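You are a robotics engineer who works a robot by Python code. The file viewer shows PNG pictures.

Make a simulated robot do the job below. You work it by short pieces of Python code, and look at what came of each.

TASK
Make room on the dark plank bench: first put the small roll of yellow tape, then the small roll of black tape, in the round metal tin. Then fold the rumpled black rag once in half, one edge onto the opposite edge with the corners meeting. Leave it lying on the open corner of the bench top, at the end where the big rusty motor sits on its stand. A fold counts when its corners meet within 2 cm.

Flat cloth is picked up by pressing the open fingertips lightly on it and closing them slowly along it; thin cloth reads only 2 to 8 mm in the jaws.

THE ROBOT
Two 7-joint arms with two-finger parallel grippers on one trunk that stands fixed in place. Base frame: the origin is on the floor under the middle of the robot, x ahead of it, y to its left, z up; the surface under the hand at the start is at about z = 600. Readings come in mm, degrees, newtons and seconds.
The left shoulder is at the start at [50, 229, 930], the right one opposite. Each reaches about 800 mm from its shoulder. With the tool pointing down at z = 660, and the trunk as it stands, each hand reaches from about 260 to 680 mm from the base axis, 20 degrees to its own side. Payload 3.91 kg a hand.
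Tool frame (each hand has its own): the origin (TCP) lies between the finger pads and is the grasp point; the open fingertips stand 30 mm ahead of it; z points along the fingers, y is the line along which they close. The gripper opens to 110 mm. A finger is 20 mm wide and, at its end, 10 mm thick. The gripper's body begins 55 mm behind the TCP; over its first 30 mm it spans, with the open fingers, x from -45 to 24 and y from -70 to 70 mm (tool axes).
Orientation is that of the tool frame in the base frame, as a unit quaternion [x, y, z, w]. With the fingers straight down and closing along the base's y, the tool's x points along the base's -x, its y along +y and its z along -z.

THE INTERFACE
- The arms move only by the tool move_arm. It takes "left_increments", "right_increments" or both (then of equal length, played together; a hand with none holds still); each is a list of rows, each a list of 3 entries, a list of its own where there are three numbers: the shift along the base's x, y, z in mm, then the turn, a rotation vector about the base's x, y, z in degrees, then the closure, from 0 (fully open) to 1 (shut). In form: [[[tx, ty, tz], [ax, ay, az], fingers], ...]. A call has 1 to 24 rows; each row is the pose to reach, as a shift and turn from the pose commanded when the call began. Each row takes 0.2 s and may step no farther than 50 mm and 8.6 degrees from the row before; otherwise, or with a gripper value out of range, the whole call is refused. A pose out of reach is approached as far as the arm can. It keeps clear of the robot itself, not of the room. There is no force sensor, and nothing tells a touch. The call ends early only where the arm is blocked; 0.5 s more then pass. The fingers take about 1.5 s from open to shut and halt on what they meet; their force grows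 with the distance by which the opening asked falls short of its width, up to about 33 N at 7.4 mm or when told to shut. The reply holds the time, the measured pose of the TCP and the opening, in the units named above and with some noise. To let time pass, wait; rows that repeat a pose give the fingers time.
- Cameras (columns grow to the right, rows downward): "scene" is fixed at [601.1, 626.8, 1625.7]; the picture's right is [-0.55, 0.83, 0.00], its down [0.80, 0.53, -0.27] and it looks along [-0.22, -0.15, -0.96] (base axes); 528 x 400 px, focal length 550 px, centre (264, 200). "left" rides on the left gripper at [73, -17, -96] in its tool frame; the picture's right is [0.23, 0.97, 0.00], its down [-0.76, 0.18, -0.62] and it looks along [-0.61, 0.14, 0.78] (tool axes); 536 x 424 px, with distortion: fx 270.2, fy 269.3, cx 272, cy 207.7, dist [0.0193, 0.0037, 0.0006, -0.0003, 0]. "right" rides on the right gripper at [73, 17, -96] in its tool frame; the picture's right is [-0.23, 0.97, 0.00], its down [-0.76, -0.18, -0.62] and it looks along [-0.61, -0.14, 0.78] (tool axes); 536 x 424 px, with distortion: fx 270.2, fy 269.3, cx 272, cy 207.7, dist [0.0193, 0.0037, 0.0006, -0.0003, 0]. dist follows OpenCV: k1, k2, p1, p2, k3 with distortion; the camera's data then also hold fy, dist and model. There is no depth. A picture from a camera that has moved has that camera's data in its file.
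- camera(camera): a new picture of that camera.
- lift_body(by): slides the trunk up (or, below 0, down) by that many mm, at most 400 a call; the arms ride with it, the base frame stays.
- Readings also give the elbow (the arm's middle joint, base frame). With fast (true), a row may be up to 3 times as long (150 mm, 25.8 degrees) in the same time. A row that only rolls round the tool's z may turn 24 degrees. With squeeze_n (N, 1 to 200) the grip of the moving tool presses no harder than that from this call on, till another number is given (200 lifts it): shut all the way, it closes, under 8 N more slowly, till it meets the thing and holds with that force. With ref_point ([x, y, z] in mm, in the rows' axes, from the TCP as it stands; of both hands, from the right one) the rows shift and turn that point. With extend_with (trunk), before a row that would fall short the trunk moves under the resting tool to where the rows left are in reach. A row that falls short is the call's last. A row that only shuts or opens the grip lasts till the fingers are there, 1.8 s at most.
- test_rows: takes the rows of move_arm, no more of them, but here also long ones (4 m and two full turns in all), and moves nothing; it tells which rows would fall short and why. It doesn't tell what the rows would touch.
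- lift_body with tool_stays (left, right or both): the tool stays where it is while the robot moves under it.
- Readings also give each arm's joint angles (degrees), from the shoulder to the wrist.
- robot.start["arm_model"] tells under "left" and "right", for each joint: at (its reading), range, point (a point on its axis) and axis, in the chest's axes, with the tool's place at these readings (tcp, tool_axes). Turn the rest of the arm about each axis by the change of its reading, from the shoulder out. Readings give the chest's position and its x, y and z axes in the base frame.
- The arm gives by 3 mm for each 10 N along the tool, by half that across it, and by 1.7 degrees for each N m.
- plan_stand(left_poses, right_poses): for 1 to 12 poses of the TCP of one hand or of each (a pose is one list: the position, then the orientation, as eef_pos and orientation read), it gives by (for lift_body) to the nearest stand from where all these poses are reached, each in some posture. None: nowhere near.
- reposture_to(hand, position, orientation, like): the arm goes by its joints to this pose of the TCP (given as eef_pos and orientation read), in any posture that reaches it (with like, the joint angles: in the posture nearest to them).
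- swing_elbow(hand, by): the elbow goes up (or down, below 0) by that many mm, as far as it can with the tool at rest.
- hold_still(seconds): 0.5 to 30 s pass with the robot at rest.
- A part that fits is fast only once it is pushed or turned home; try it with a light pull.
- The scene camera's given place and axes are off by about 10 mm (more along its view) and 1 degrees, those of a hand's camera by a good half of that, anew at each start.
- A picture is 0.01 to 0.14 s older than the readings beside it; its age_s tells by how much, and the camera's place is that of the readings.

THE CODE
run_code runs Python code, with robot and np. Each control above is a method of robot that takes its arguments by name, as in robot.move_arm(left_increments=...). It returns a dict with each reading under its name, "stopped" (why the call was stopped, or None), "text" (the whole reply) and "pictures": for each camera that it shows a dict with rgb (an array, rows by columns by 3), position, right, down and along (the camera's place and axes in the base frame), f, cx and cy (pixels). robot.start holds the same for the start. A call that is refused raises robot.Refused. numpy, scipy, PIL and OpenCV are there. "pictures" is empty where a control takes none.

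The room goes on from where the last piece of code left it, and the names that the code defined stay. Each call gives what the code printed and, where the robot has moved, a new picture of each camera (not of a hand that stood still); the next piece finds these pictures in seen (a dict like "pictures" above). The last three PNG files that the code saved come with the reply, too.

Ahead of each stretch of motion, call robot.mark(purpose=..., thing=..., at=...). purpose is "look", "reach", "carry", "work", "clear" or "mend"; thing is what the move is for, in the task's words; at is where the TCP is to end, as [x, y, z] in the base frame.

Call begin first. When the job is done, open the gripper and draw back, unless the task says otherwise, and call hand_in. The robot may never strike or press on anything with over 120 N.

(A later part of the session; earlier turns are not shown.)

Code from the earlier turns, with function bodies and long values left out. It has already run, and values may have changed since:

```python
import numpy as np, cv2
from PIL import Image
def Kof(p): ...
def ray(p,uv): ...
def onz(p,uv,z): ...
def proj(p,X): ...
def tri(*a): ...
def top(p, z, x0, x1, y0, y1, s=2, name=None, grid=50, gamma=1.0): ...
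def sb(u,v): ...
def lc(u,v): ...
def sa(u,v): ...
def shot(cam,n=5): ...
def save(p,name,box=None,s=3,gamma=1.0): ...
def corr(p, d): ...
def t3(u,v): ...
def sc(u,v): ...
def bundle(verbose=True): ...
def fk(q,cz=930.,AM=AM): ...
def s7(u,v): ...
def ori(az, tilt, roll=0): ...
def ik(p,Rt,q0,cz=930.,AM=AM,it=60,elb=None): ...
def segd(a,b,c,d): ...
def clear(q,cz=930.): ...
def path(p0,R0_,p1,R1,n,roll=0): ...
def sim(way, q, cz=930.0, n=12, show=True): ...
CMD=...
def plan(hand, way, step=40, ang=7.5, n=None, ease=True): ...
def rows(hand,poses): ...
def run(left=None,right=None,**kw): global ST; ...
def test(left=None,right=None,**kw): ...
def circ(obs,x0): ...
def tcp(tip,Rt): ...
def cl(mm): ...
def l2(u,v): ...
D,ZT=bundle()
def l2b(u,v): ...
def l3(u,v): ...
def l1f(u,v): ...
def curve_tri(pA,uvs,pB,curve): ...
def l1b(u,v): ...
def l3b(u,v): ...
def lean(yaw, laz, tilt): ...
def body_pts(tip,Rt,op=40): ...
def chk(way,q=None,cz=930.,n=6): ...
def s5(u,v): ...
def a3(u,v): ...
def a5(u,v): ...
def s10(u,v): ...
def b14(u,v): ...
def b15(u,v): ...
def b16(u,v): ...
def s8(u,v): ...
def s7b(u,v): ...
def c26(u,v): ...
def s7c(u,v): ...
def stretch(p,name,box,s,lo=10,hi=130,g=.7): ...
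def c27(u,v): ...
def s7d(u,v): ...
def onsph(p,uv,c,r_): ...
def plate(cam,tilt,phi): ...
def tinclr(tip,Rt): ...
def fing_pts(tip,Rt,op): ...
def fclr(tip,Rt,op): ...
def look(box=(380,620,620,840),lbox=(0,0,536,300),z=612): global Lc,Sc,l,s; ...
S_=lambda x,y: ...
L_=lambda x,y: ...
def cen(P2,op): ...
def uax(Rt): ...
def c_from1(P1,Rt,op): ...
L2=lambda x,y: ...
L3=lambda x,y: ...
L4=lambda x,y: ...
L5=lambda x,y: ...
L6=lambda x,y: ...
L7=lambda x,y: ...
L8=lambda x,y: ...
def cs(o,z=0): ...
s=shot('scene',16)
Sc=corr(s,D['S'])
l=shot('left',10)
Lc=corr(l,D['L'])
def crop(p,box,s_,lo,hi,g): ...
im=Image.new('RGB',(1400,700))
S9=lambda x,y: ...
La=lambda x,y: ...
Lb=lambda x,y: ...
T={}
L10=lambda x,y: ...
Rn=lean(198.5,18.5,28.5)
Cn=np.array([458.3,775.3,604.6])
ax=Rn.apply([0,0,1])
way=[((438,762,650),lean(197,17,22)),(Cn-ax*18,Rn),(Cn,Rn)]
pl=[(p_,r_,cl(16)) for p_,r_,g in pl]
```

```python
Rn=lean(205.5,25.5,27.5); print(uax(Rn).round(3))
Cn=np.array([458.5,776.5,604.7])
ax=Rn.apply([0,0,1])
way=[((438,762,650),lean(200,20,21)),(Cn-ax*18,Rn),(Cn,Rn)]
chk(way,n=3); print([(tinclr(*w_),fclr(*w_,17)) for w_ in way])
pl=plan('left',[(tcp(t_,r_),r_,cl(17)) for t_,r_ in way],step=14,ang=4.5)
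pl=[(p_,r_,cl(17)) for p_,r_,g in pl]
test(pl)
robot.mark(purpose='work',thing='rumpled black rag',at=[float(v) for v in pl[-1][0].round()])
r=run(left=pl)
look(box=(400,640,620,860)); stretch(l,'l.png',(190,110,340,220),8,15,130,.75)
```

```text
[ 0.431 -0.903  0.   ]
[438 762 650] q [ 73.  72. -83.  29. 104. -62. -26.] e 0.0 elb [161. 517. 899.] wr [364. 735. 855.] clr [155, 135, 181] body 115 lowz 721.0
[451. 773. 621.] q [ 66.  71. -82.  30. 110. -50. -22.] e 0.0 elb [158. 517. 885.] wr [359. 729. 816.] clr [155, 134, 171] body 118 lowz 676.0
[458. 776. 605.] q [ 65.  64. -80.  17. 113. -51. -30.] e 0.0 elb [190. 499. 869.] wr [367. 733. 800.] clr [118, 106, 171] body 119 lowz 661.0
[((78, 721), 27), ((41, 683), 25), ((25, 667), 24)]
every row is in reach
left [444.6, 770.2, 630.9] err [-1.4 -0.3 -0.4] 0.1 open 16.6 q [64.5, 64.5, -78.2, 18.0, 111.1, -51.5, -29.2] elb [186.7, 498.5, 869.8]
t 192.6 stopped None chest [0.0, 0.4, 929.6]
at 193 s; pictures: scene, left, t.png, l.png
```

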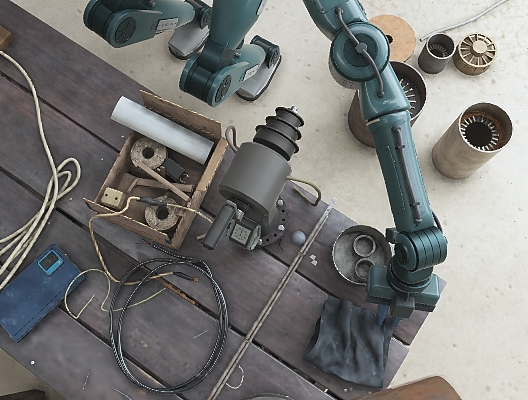

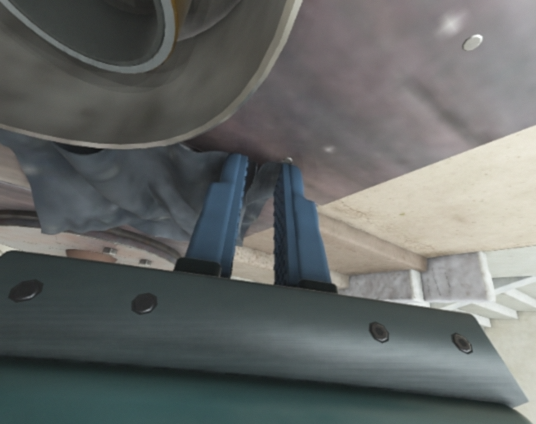

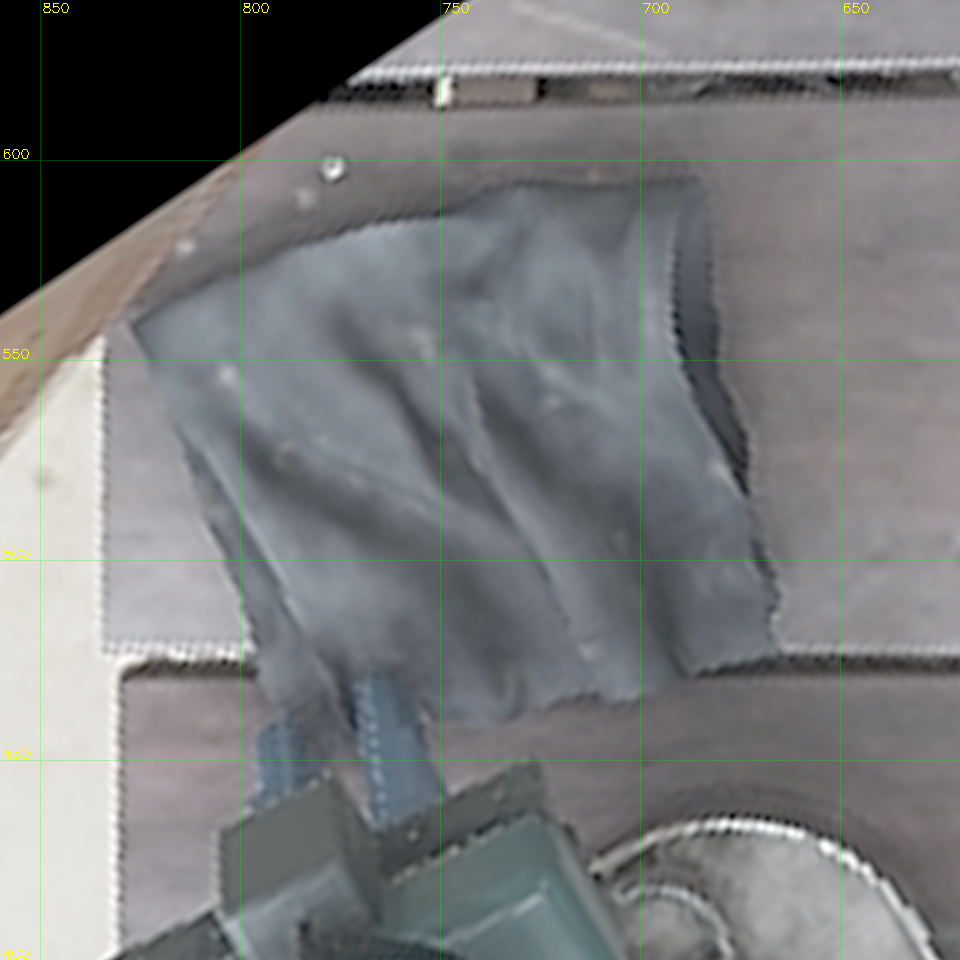

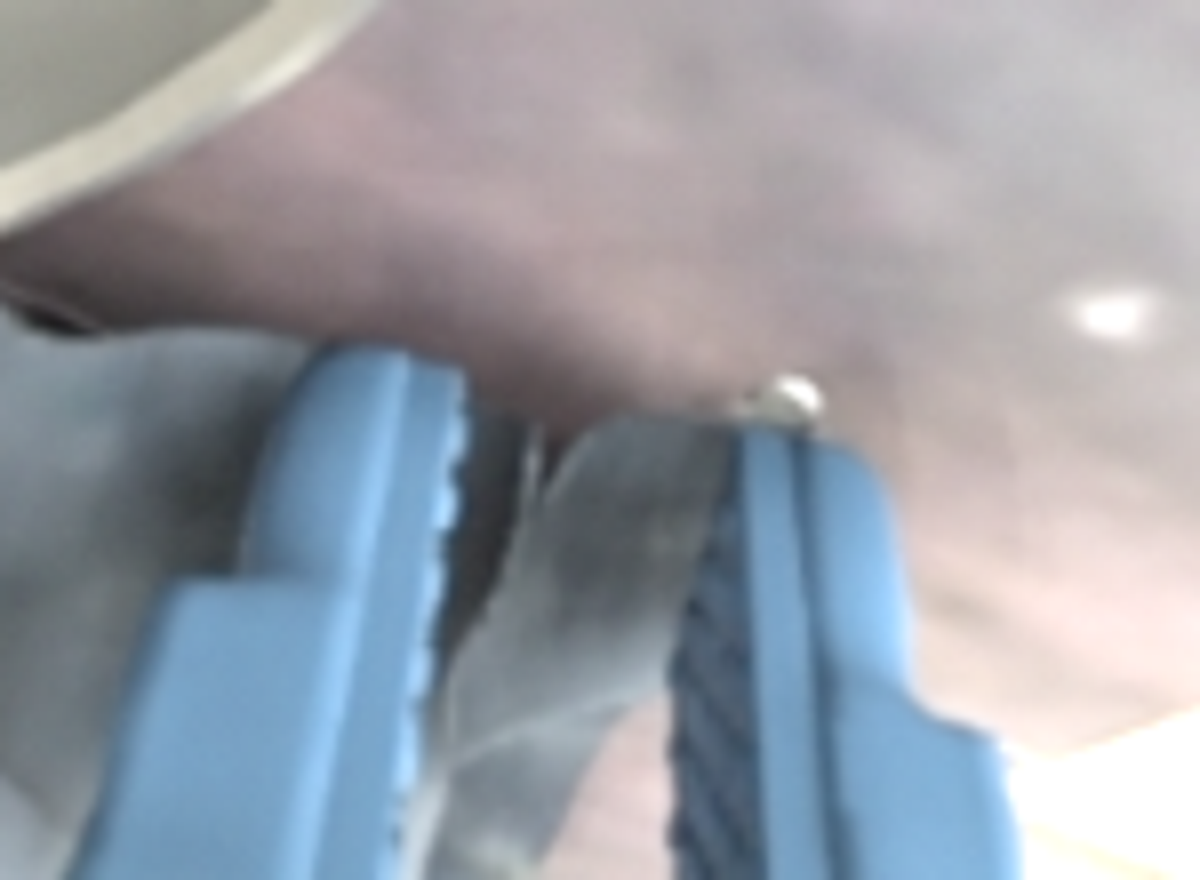

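```python
un=uax(Rn)
pl=[(tcp(Cn+un*(17-o)*0.4+[0,0,-0.8],Rn),Rn,cl(o) if o else 1.0) for o in (13,9,5,0)]
r=run(left=pl)
look(box=(400,640,620,860)); stretch(l,'l.png',(190,110,340,220),8,15,130,.75)
```

```text
left [450.3, 763.0, 632.2] err [ 1.4 -1.4  1.7] 0.4 open 2.2 q [63.8, 67.3, -79.2, 25.0, 109.5, -49.4, -24.1] elb [175.1, 507.9, 874.1]
t 193.8 stopped None chest [0.0, 0.3, 929.6]
at 194 s; pictures: scene, left, t.png, l.png
```

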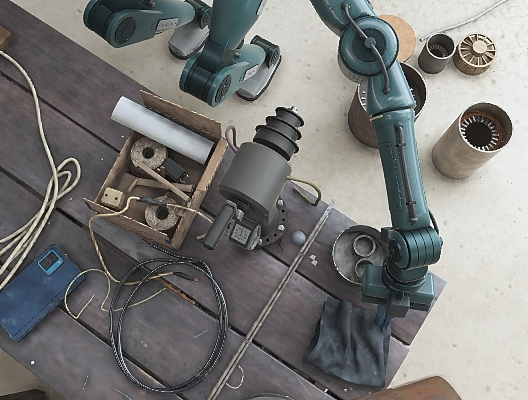

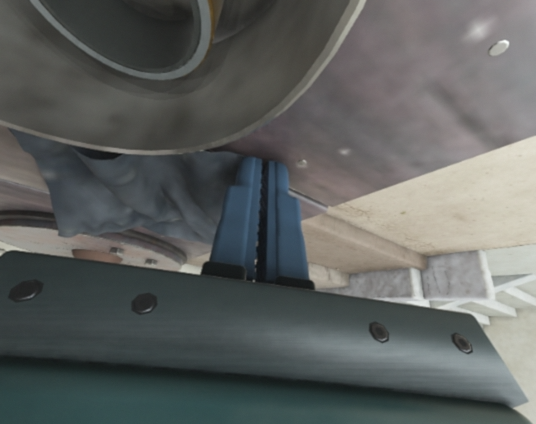

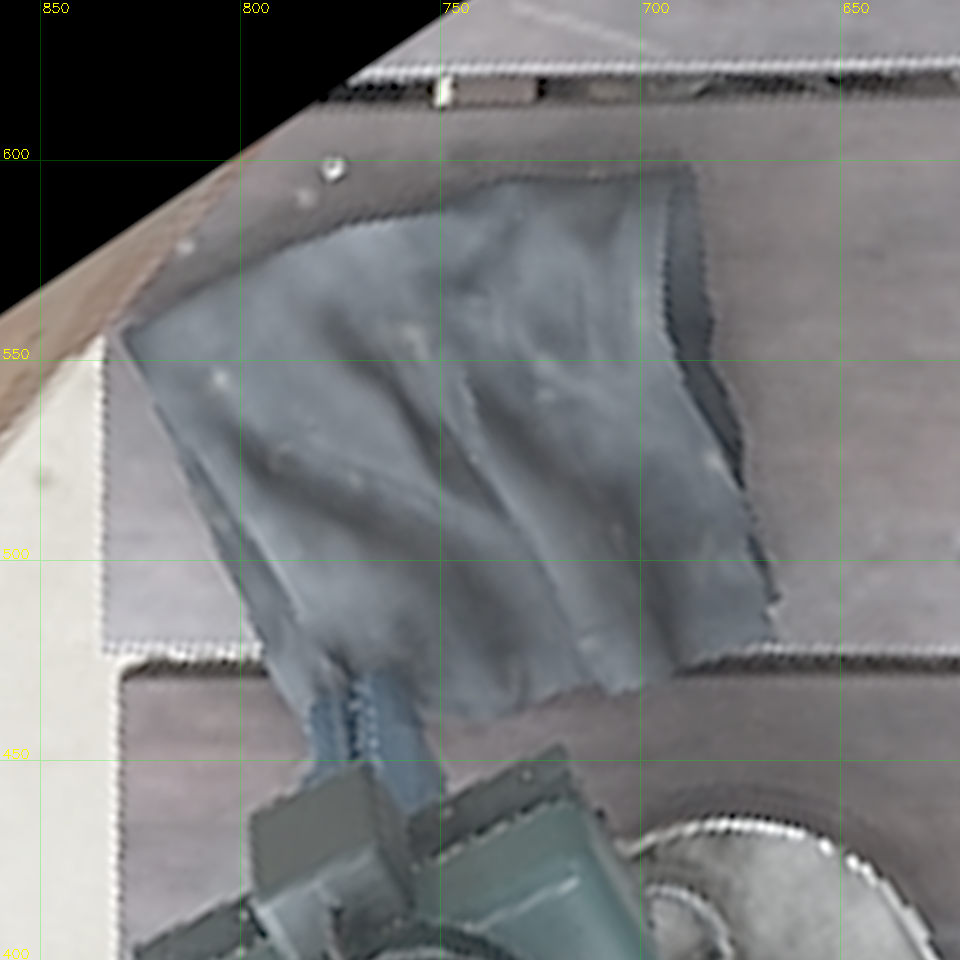

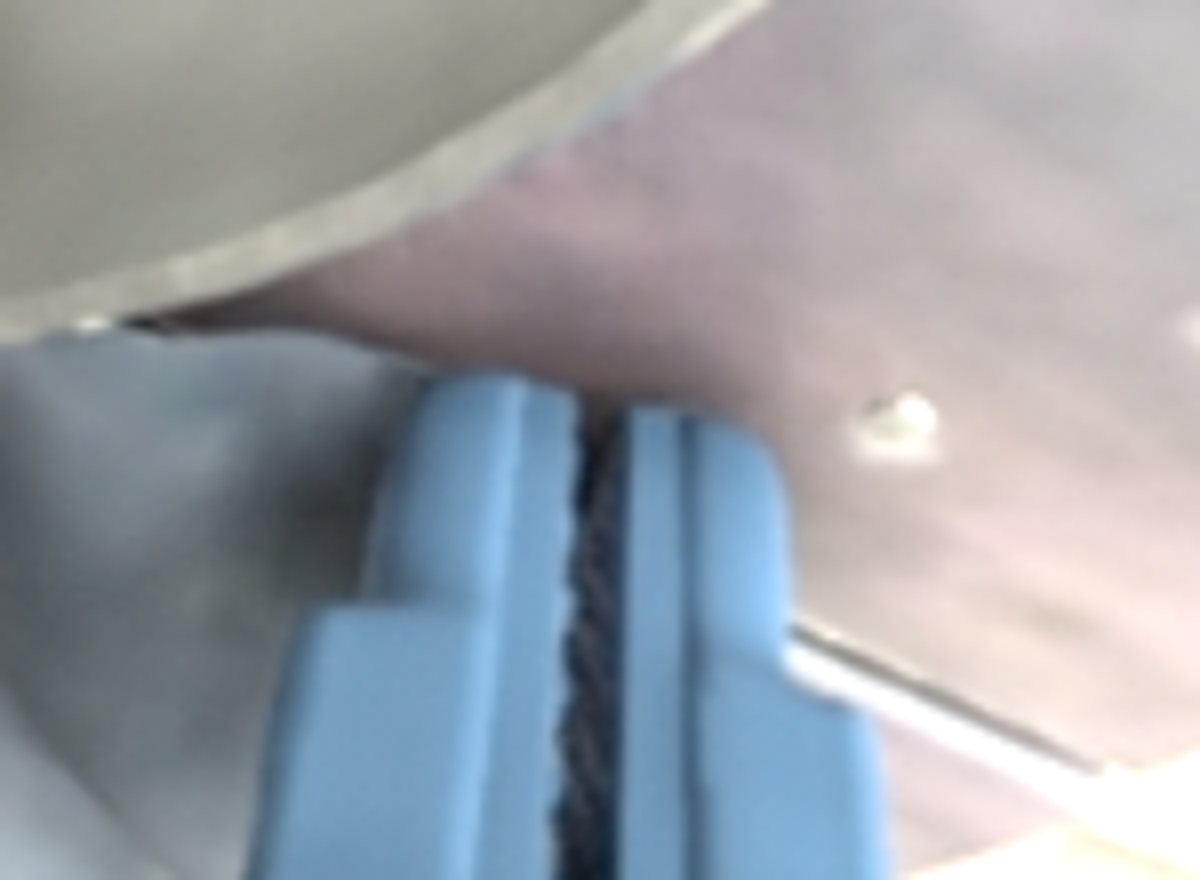

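```python
p0=dict(robot.start['pictures']['scene']); p0['rgb']=np.array(p0['rgb'],float)
a=top(corr(p0,D['S']),606,300,720,540,880,2,None,gamma=.6); b=top(Sc,606,300,720,540,880,2,None,gamma=.6)
Image.fromarray(np.hstack([a,b])).save('cmp.png')
```

```text
at 194 s; pictures: cmp.png
```

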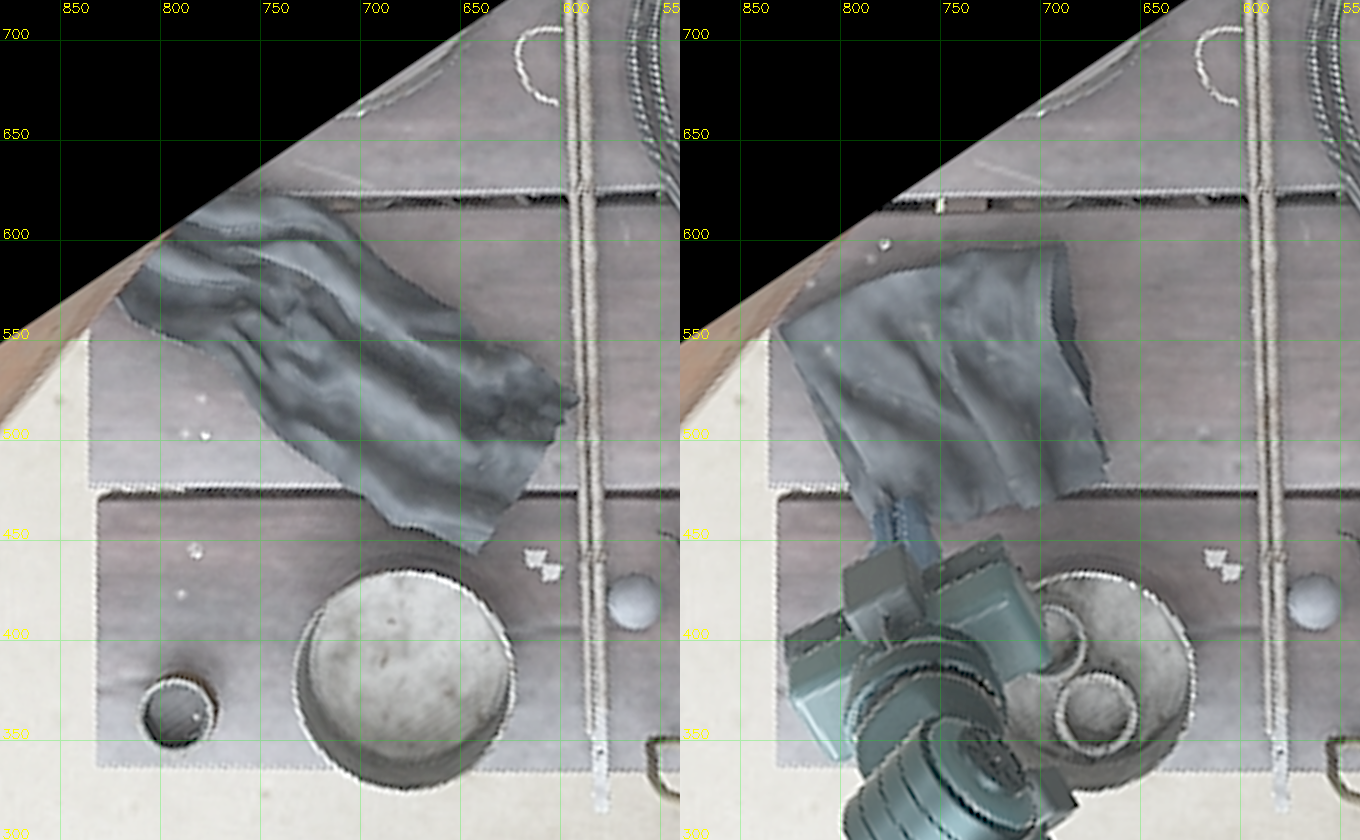

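```python
p0=CMD['left'][0].copy(); ax=Rn.apply([0,0,1])
pl=[(p0+[0,0,4.5],Rn,1.0),(p0+[0,0,4.5],Rn,cl(9))]
sv=list(CMD['left']); CMD['left']=list(pl[-1])
tipn=p0+30*ax
way=[(tipn-ax*22+[0,0,8],Rn,cl(9)),((420,757,675),lean(198,18,15),cl(50))]
pl+=plan('left',[(tcp(t_,r_),r_,g) for t_,r_,g in way],step=18,ang=5)
CMD['left']=sv
chk([(a[0],a[1]) for a in way],n=3)
print([fclr(p_+30*r_.apply([0,0,1]),r_,110*(1-g)) for p_,r_,g in pl],[round(110*(1-g),1) for p_,r_,g in pl]); test(pl)
robot.mark(purpose='clear',thing='rumpled black rag',at=[float(v) for v in pl[-1][0].round()])
r=run(left=pl)
s=shot('scene',16); Sc=corr(s,D['S']); l=shot('left',10); Lc=corr(l,D['L'])
stretch(s,'s.png',(315,285,405,335),14,20,130,.8)
stretch(l,'l.png',(90,70,330,230),5,15,130,.75)
```

```text
[452. 766. 631.] q [ 67.  74. -81.  36. 105. -50. -17.] e 0.0 elb [146. 522. 892.] wr [361. 722. 827.] clr [169, 136, 165] body 111 lowz 687.0
[420 757 675] q [ 79.  72. -82.  28.  97. -72. -27.] e 0.0 elb [165. 517. 910.] wr [366. 739. 888.] clr [154, 136, 186] body 116 lowz 751.0
[26, 25, 26, 28, 29, 23, 25, 30] [0.0, 9.0, 9.0, 9.0, 21.1, 33.1, 45.2, 50.0]
every row is in reach
left [413.8, 753.6, 703.8] err [ 1.2 -1.  -0.2] 0.4 open 50.0 q [77.7, 71.5, -79.8, 27.7, 96.6, -72.5, -27.6] elb [165.2, 516.9, 909.4]
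t 196.0 stopped None chest [0.3, 0.5, 929.6]
at 196 s; pictures: scene, left, s.png, l.png
```

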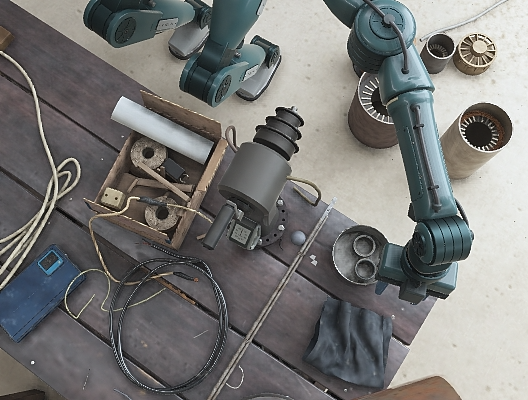

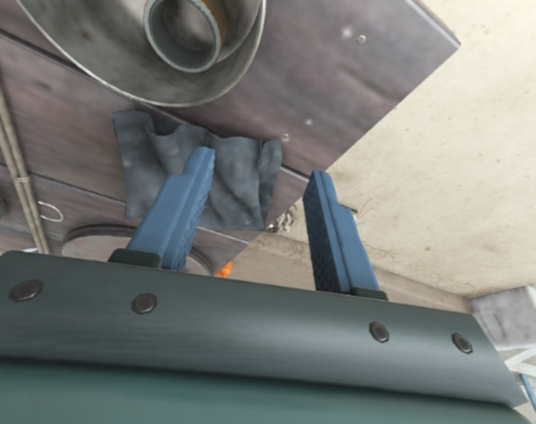

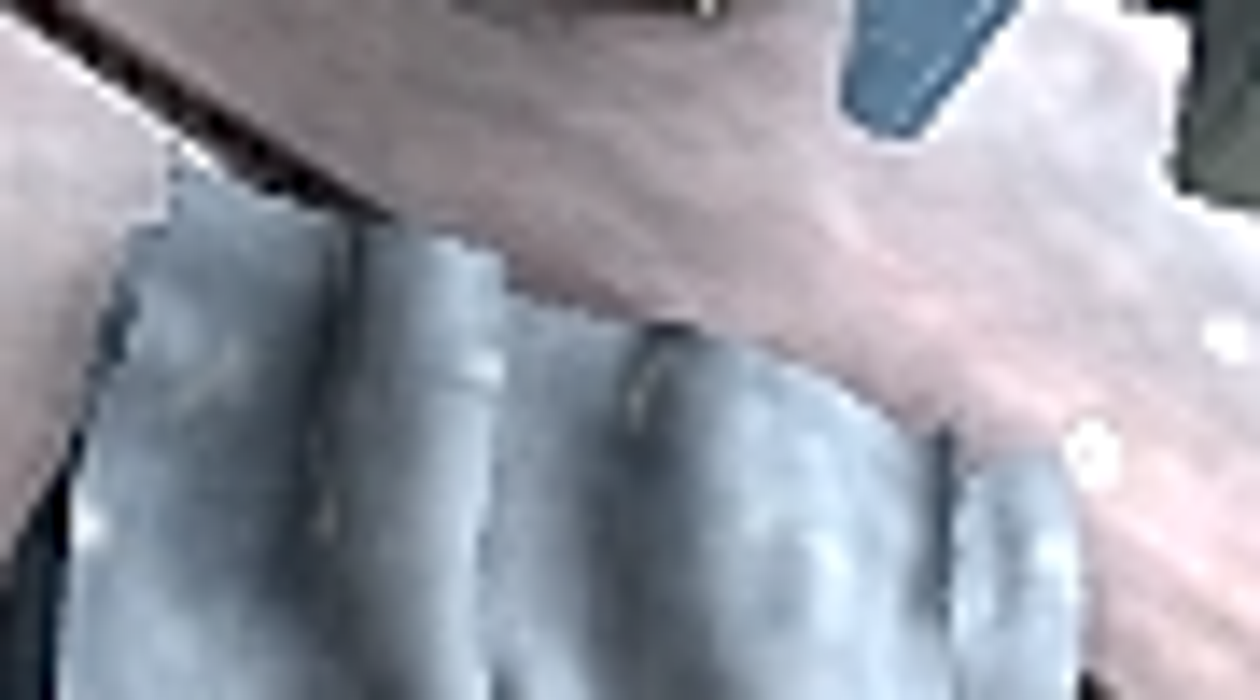

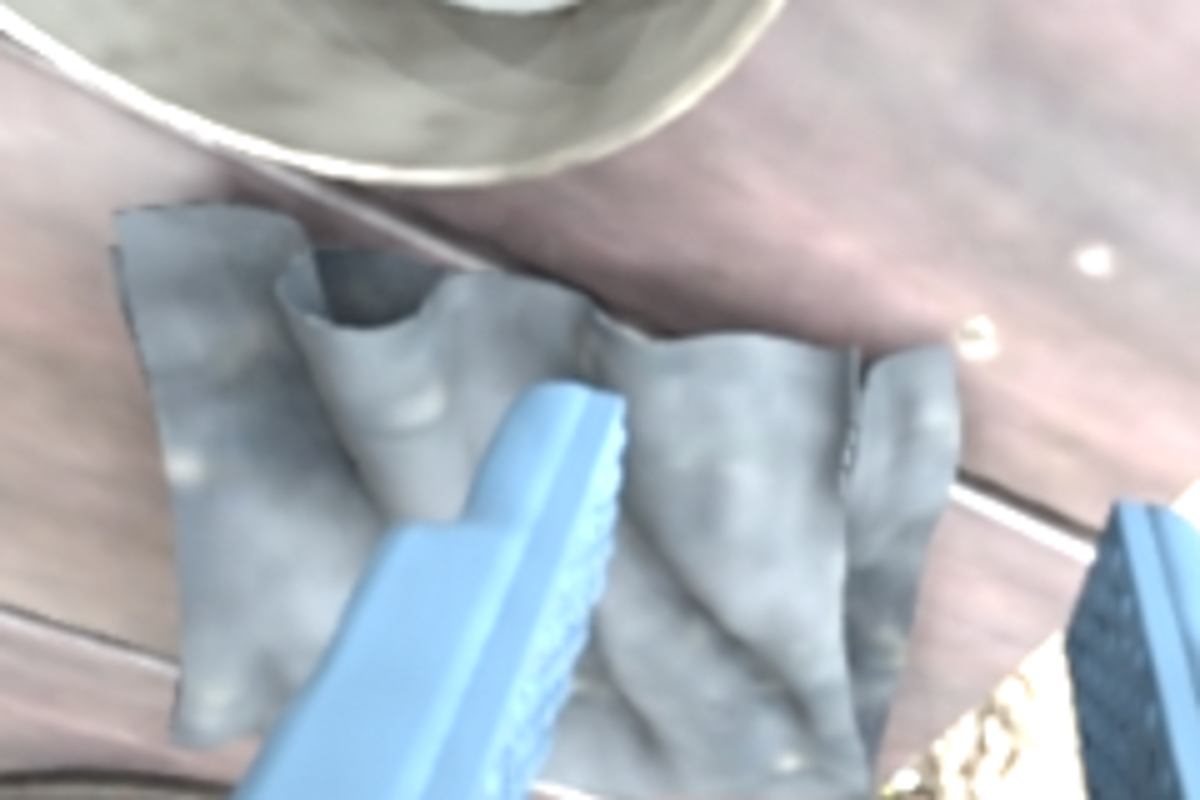

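```python
im=Image.new('RGB',(1400,700)); im.paste(crop(l,(100,98,150,148),14,20,140,.8),(0,0)); im.paste(crop(l,(245,120,295,170),14,20,140,.8),(700,0)); im.save('l.png')
L11=lambda x,y:(90+x/5-.5,70+y/5-.5)
T={}
for k,a,b in [('Bl',S9(175,165),L11(113,212)),('c1',S9(133,228),L11(110,247)),('Br',S9(950,428),L11(858,348)),('c2',S9(1055,452),L11(948,345))]:
    T[k]=tri((Sc,a),(Lc,b)); print(k,T[k])
print('far',(T['Bl'][0]-T['c1'][0]).round(1),np.linalg.norm(T['Bl'][0]-T['c1'][0]).round(1))
print('near',(T['Br'][0]-T['c2'][0]).round(1),np.linalg.norm(T['Br'][0]-T['c2'][0]).round(1))
top(Sc,612,400,640,620,860,4,'t.png',gamma=.6)
```

```text
Bl (array([481.4, 665.5, 616.3]), [0.5, 0.5])
c1 (array([490.7, 665.2, 613.8]), [0.2, 0.2])
Br (array([452.4, 766.7, 606.4]), [1.2, 1.2])
c2 (array([446.8, 779.8, 602.7]), [1.1, 1.1])
far [-9.3  0.3  2.5] 9.6
near [  5.6 -13.1   3.7] 14.7
at 196 s; pictures: l.png, t.png
```

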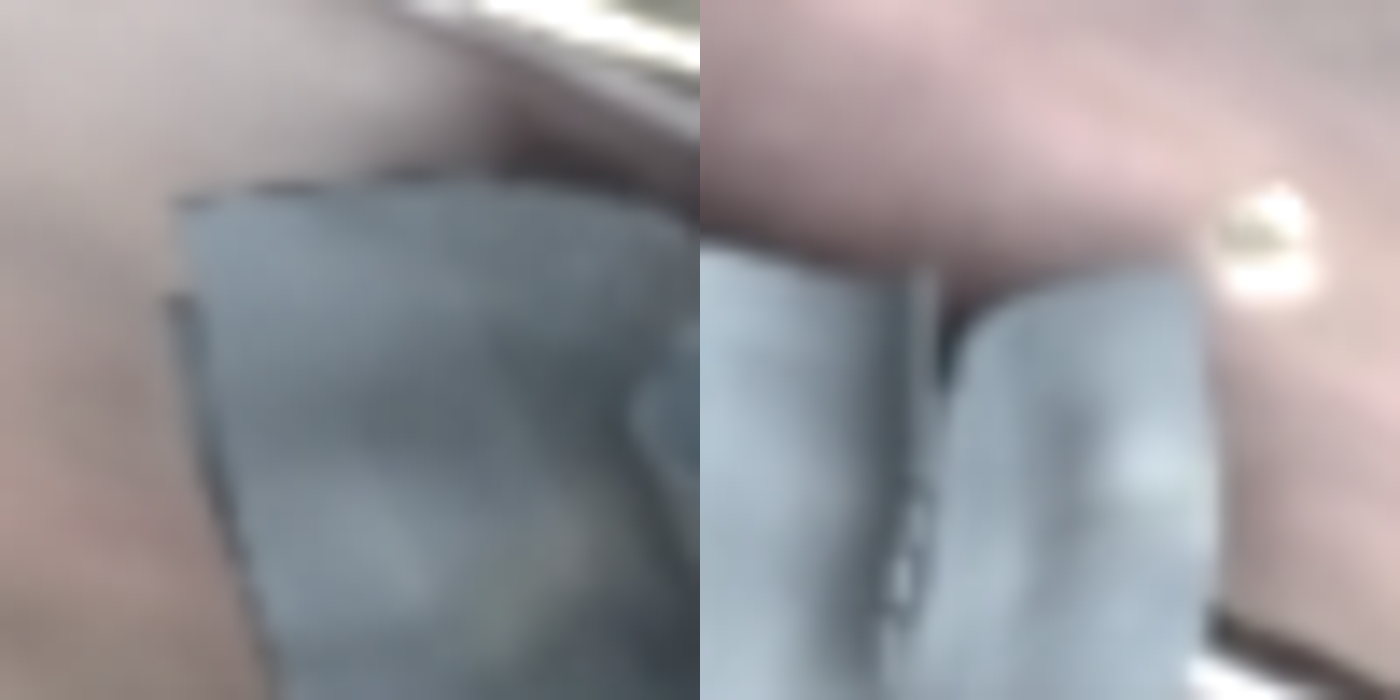

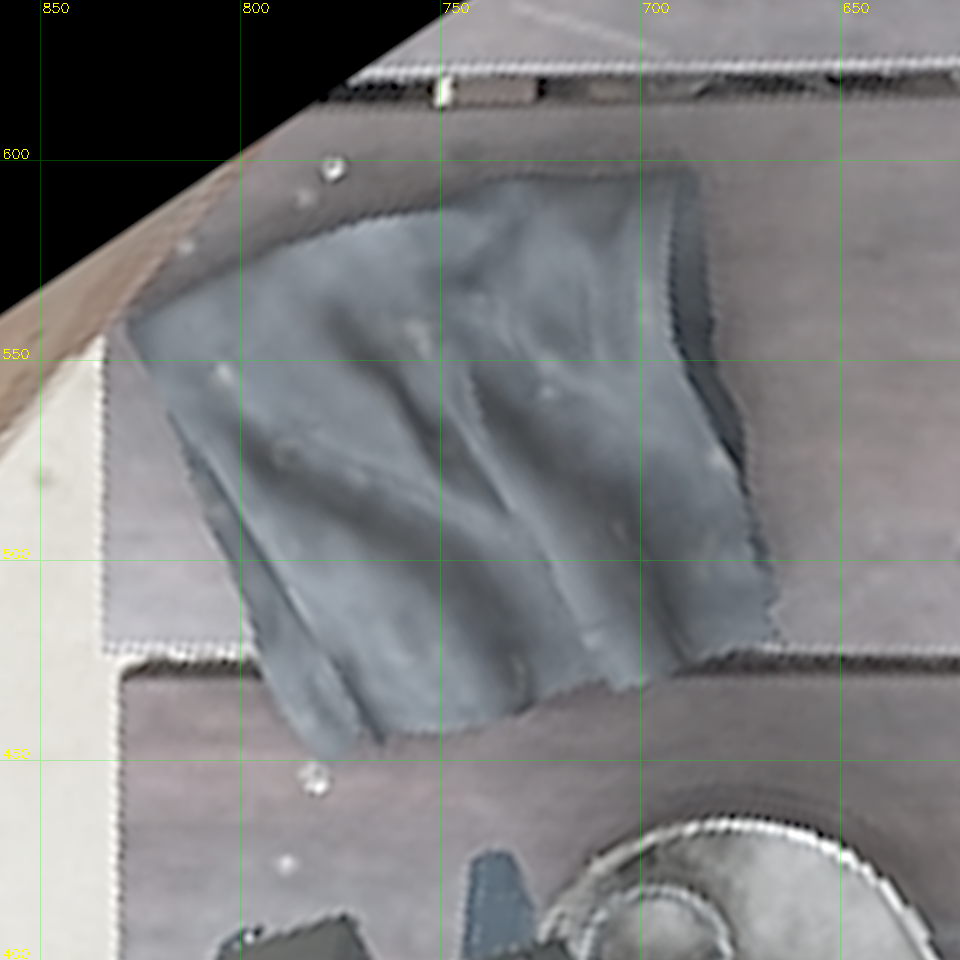

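```python
way=[((385,735,740),lean(196,18,17)),((345,700,800),lean(194,18,20))]
chk(way,n=4)
pl=plan('left',[(tcp(t_,r_),r_,g) for (t_,r_),g in zip(way,[0.0,0.0])],step=30,ang=5); test(pl)
robot.mark(purpose='clear',thing='rumpled black rag',at=[float(v) for v in pl[-1][0].round()])
r=run(left=pl)
r=robot.hold_still(seconds=3)
print(r['left_opening'],r['right_opening'],r['right_eef_pos'])
s2=shot('scene',16); l2=shot('left',8)
stretch(s2,'s.png',(315,285,405,335),14,20,130,.8)
p0=dict(robot.start['pictures']['scene'])
Image.fromarray(np.hstack([np.array(p0['rgb']).astype(np.uint8),s2['rgb'].astype(np.uint8)])).resize((1584,600),Image.BICUBIC).save('cmp.png')
save(l2,'l.png',(0,0,536,300),2,0.6)
```

```text
[385 735 740] q [ 83.  88. -78.  56.  91. -78. -17.] e 0.0 elb [ 82. 538. 930.] wr [324. 715. 950.] clr [238, 192, 170] body 100 lowz 814.0
[345 700 800] q [ 87. 100. -73.  76.  89. -84. -10.] e 0.0 elb [ 16. 538. 937.] wr [ 273.  677. 1007.] clr [287, 221, 158] body 93 lowz 870.0
every row is in reach
left [334.9, 697.0, 827.8] err [-0.3  0.2 -0.4] 0.1 open 110.1 q [91.5, 99.5, -76.4, 75.6, 88.1, -84.7, -10.3] elb [17.8, 541.8, 931.5]
t 197.8 stopped None chest [0.1, 0.5, 928.6]
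110.1 110.2 [384.0, -215.0, 939.8]
at 201 s; pictures: scene, left, s.png, cmp.png, l.png
```

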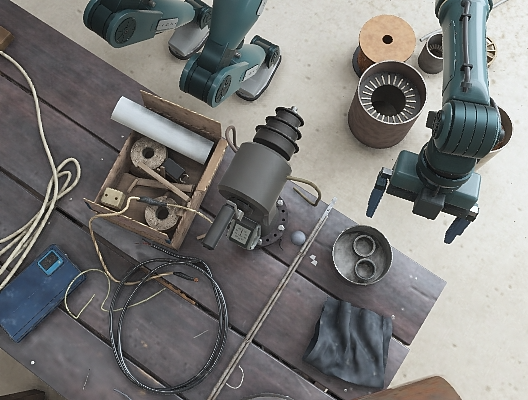

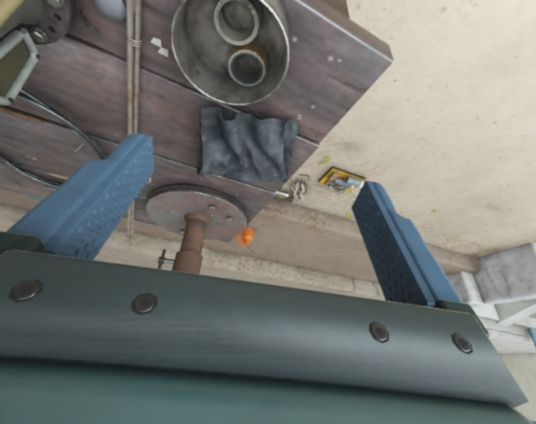

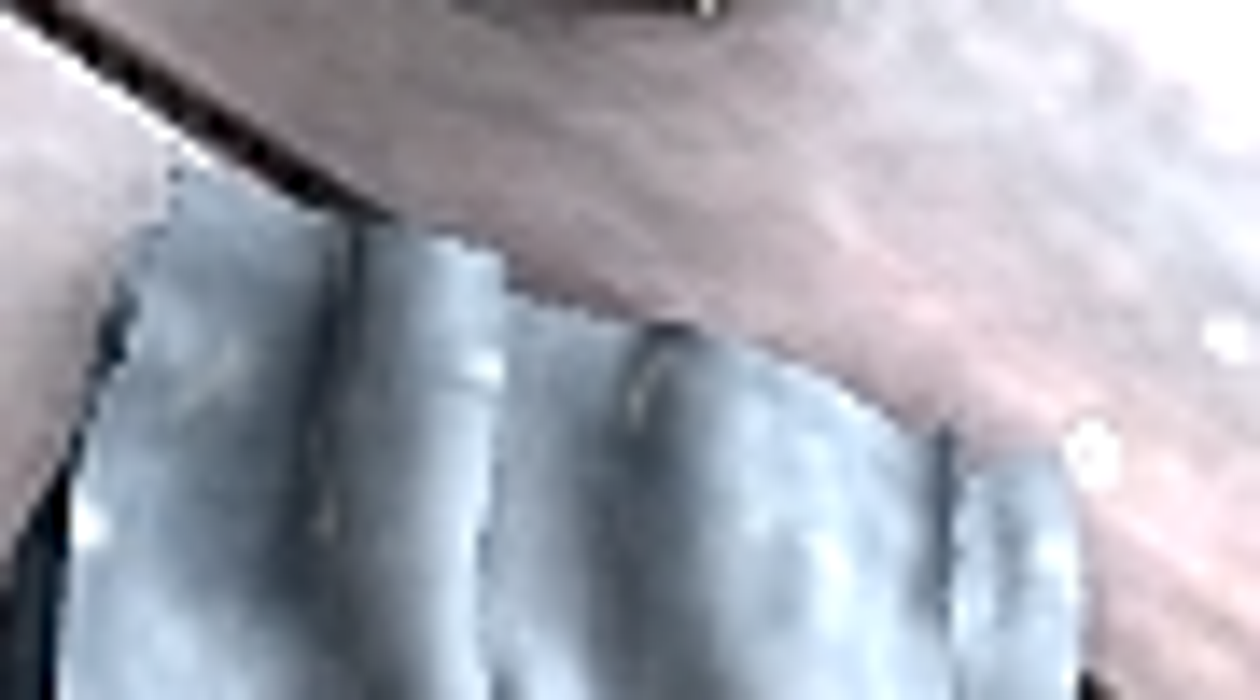

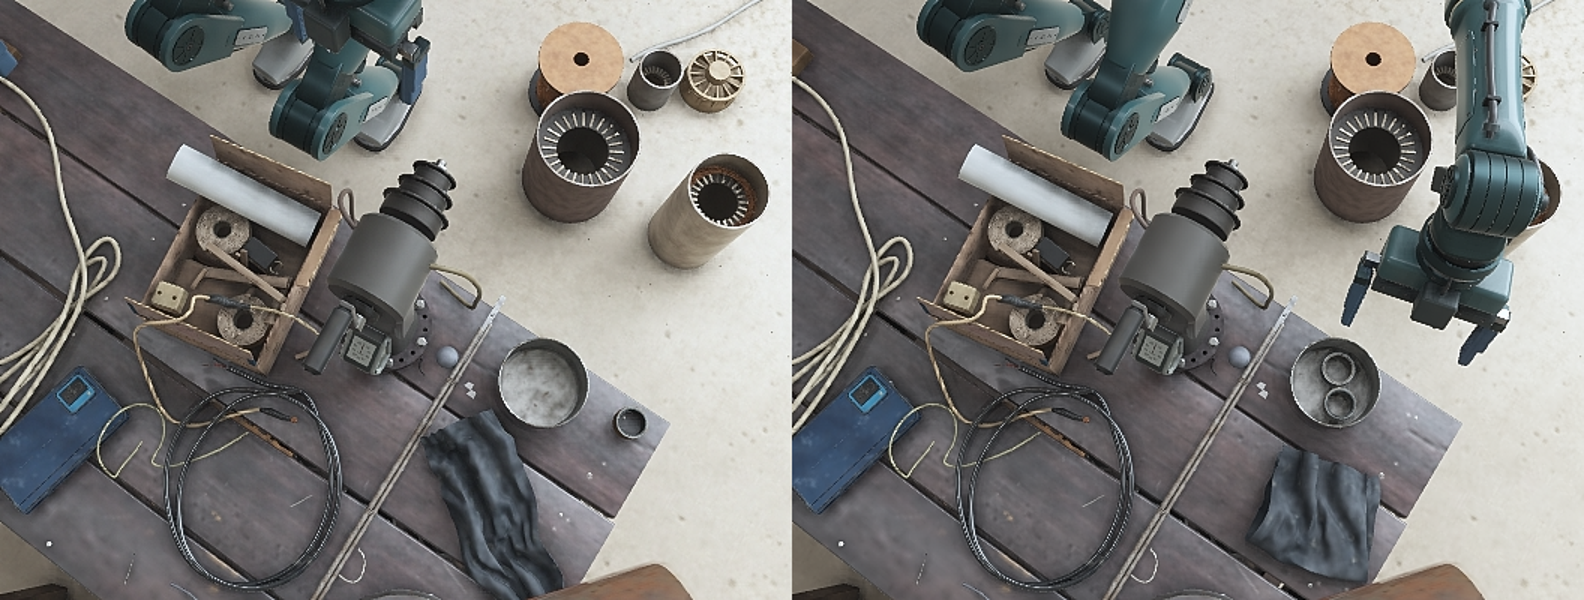

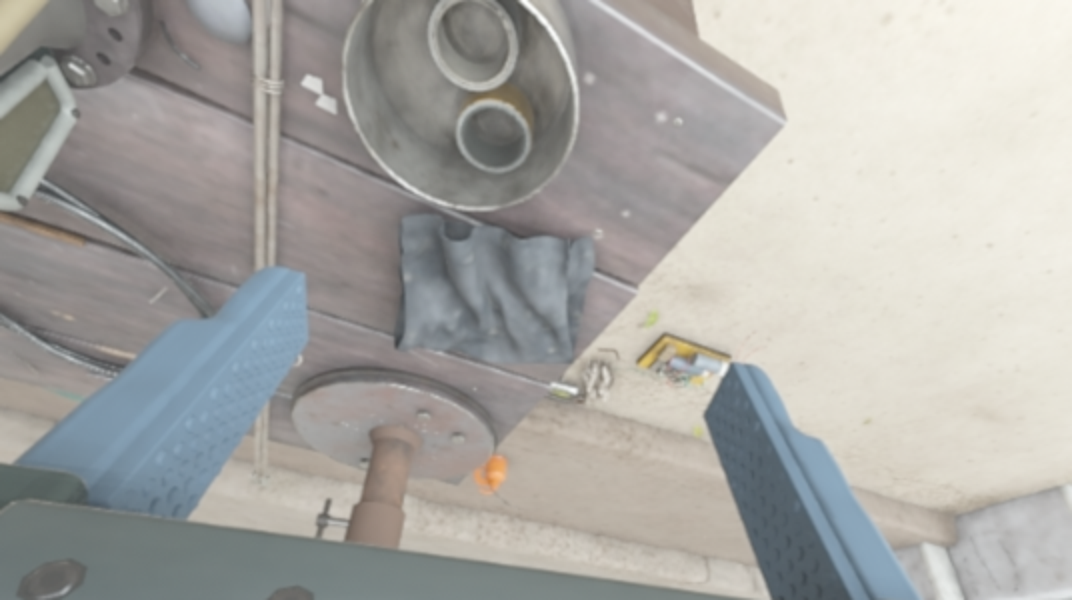

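Request:
hand_in()

```text
Handed in.
```

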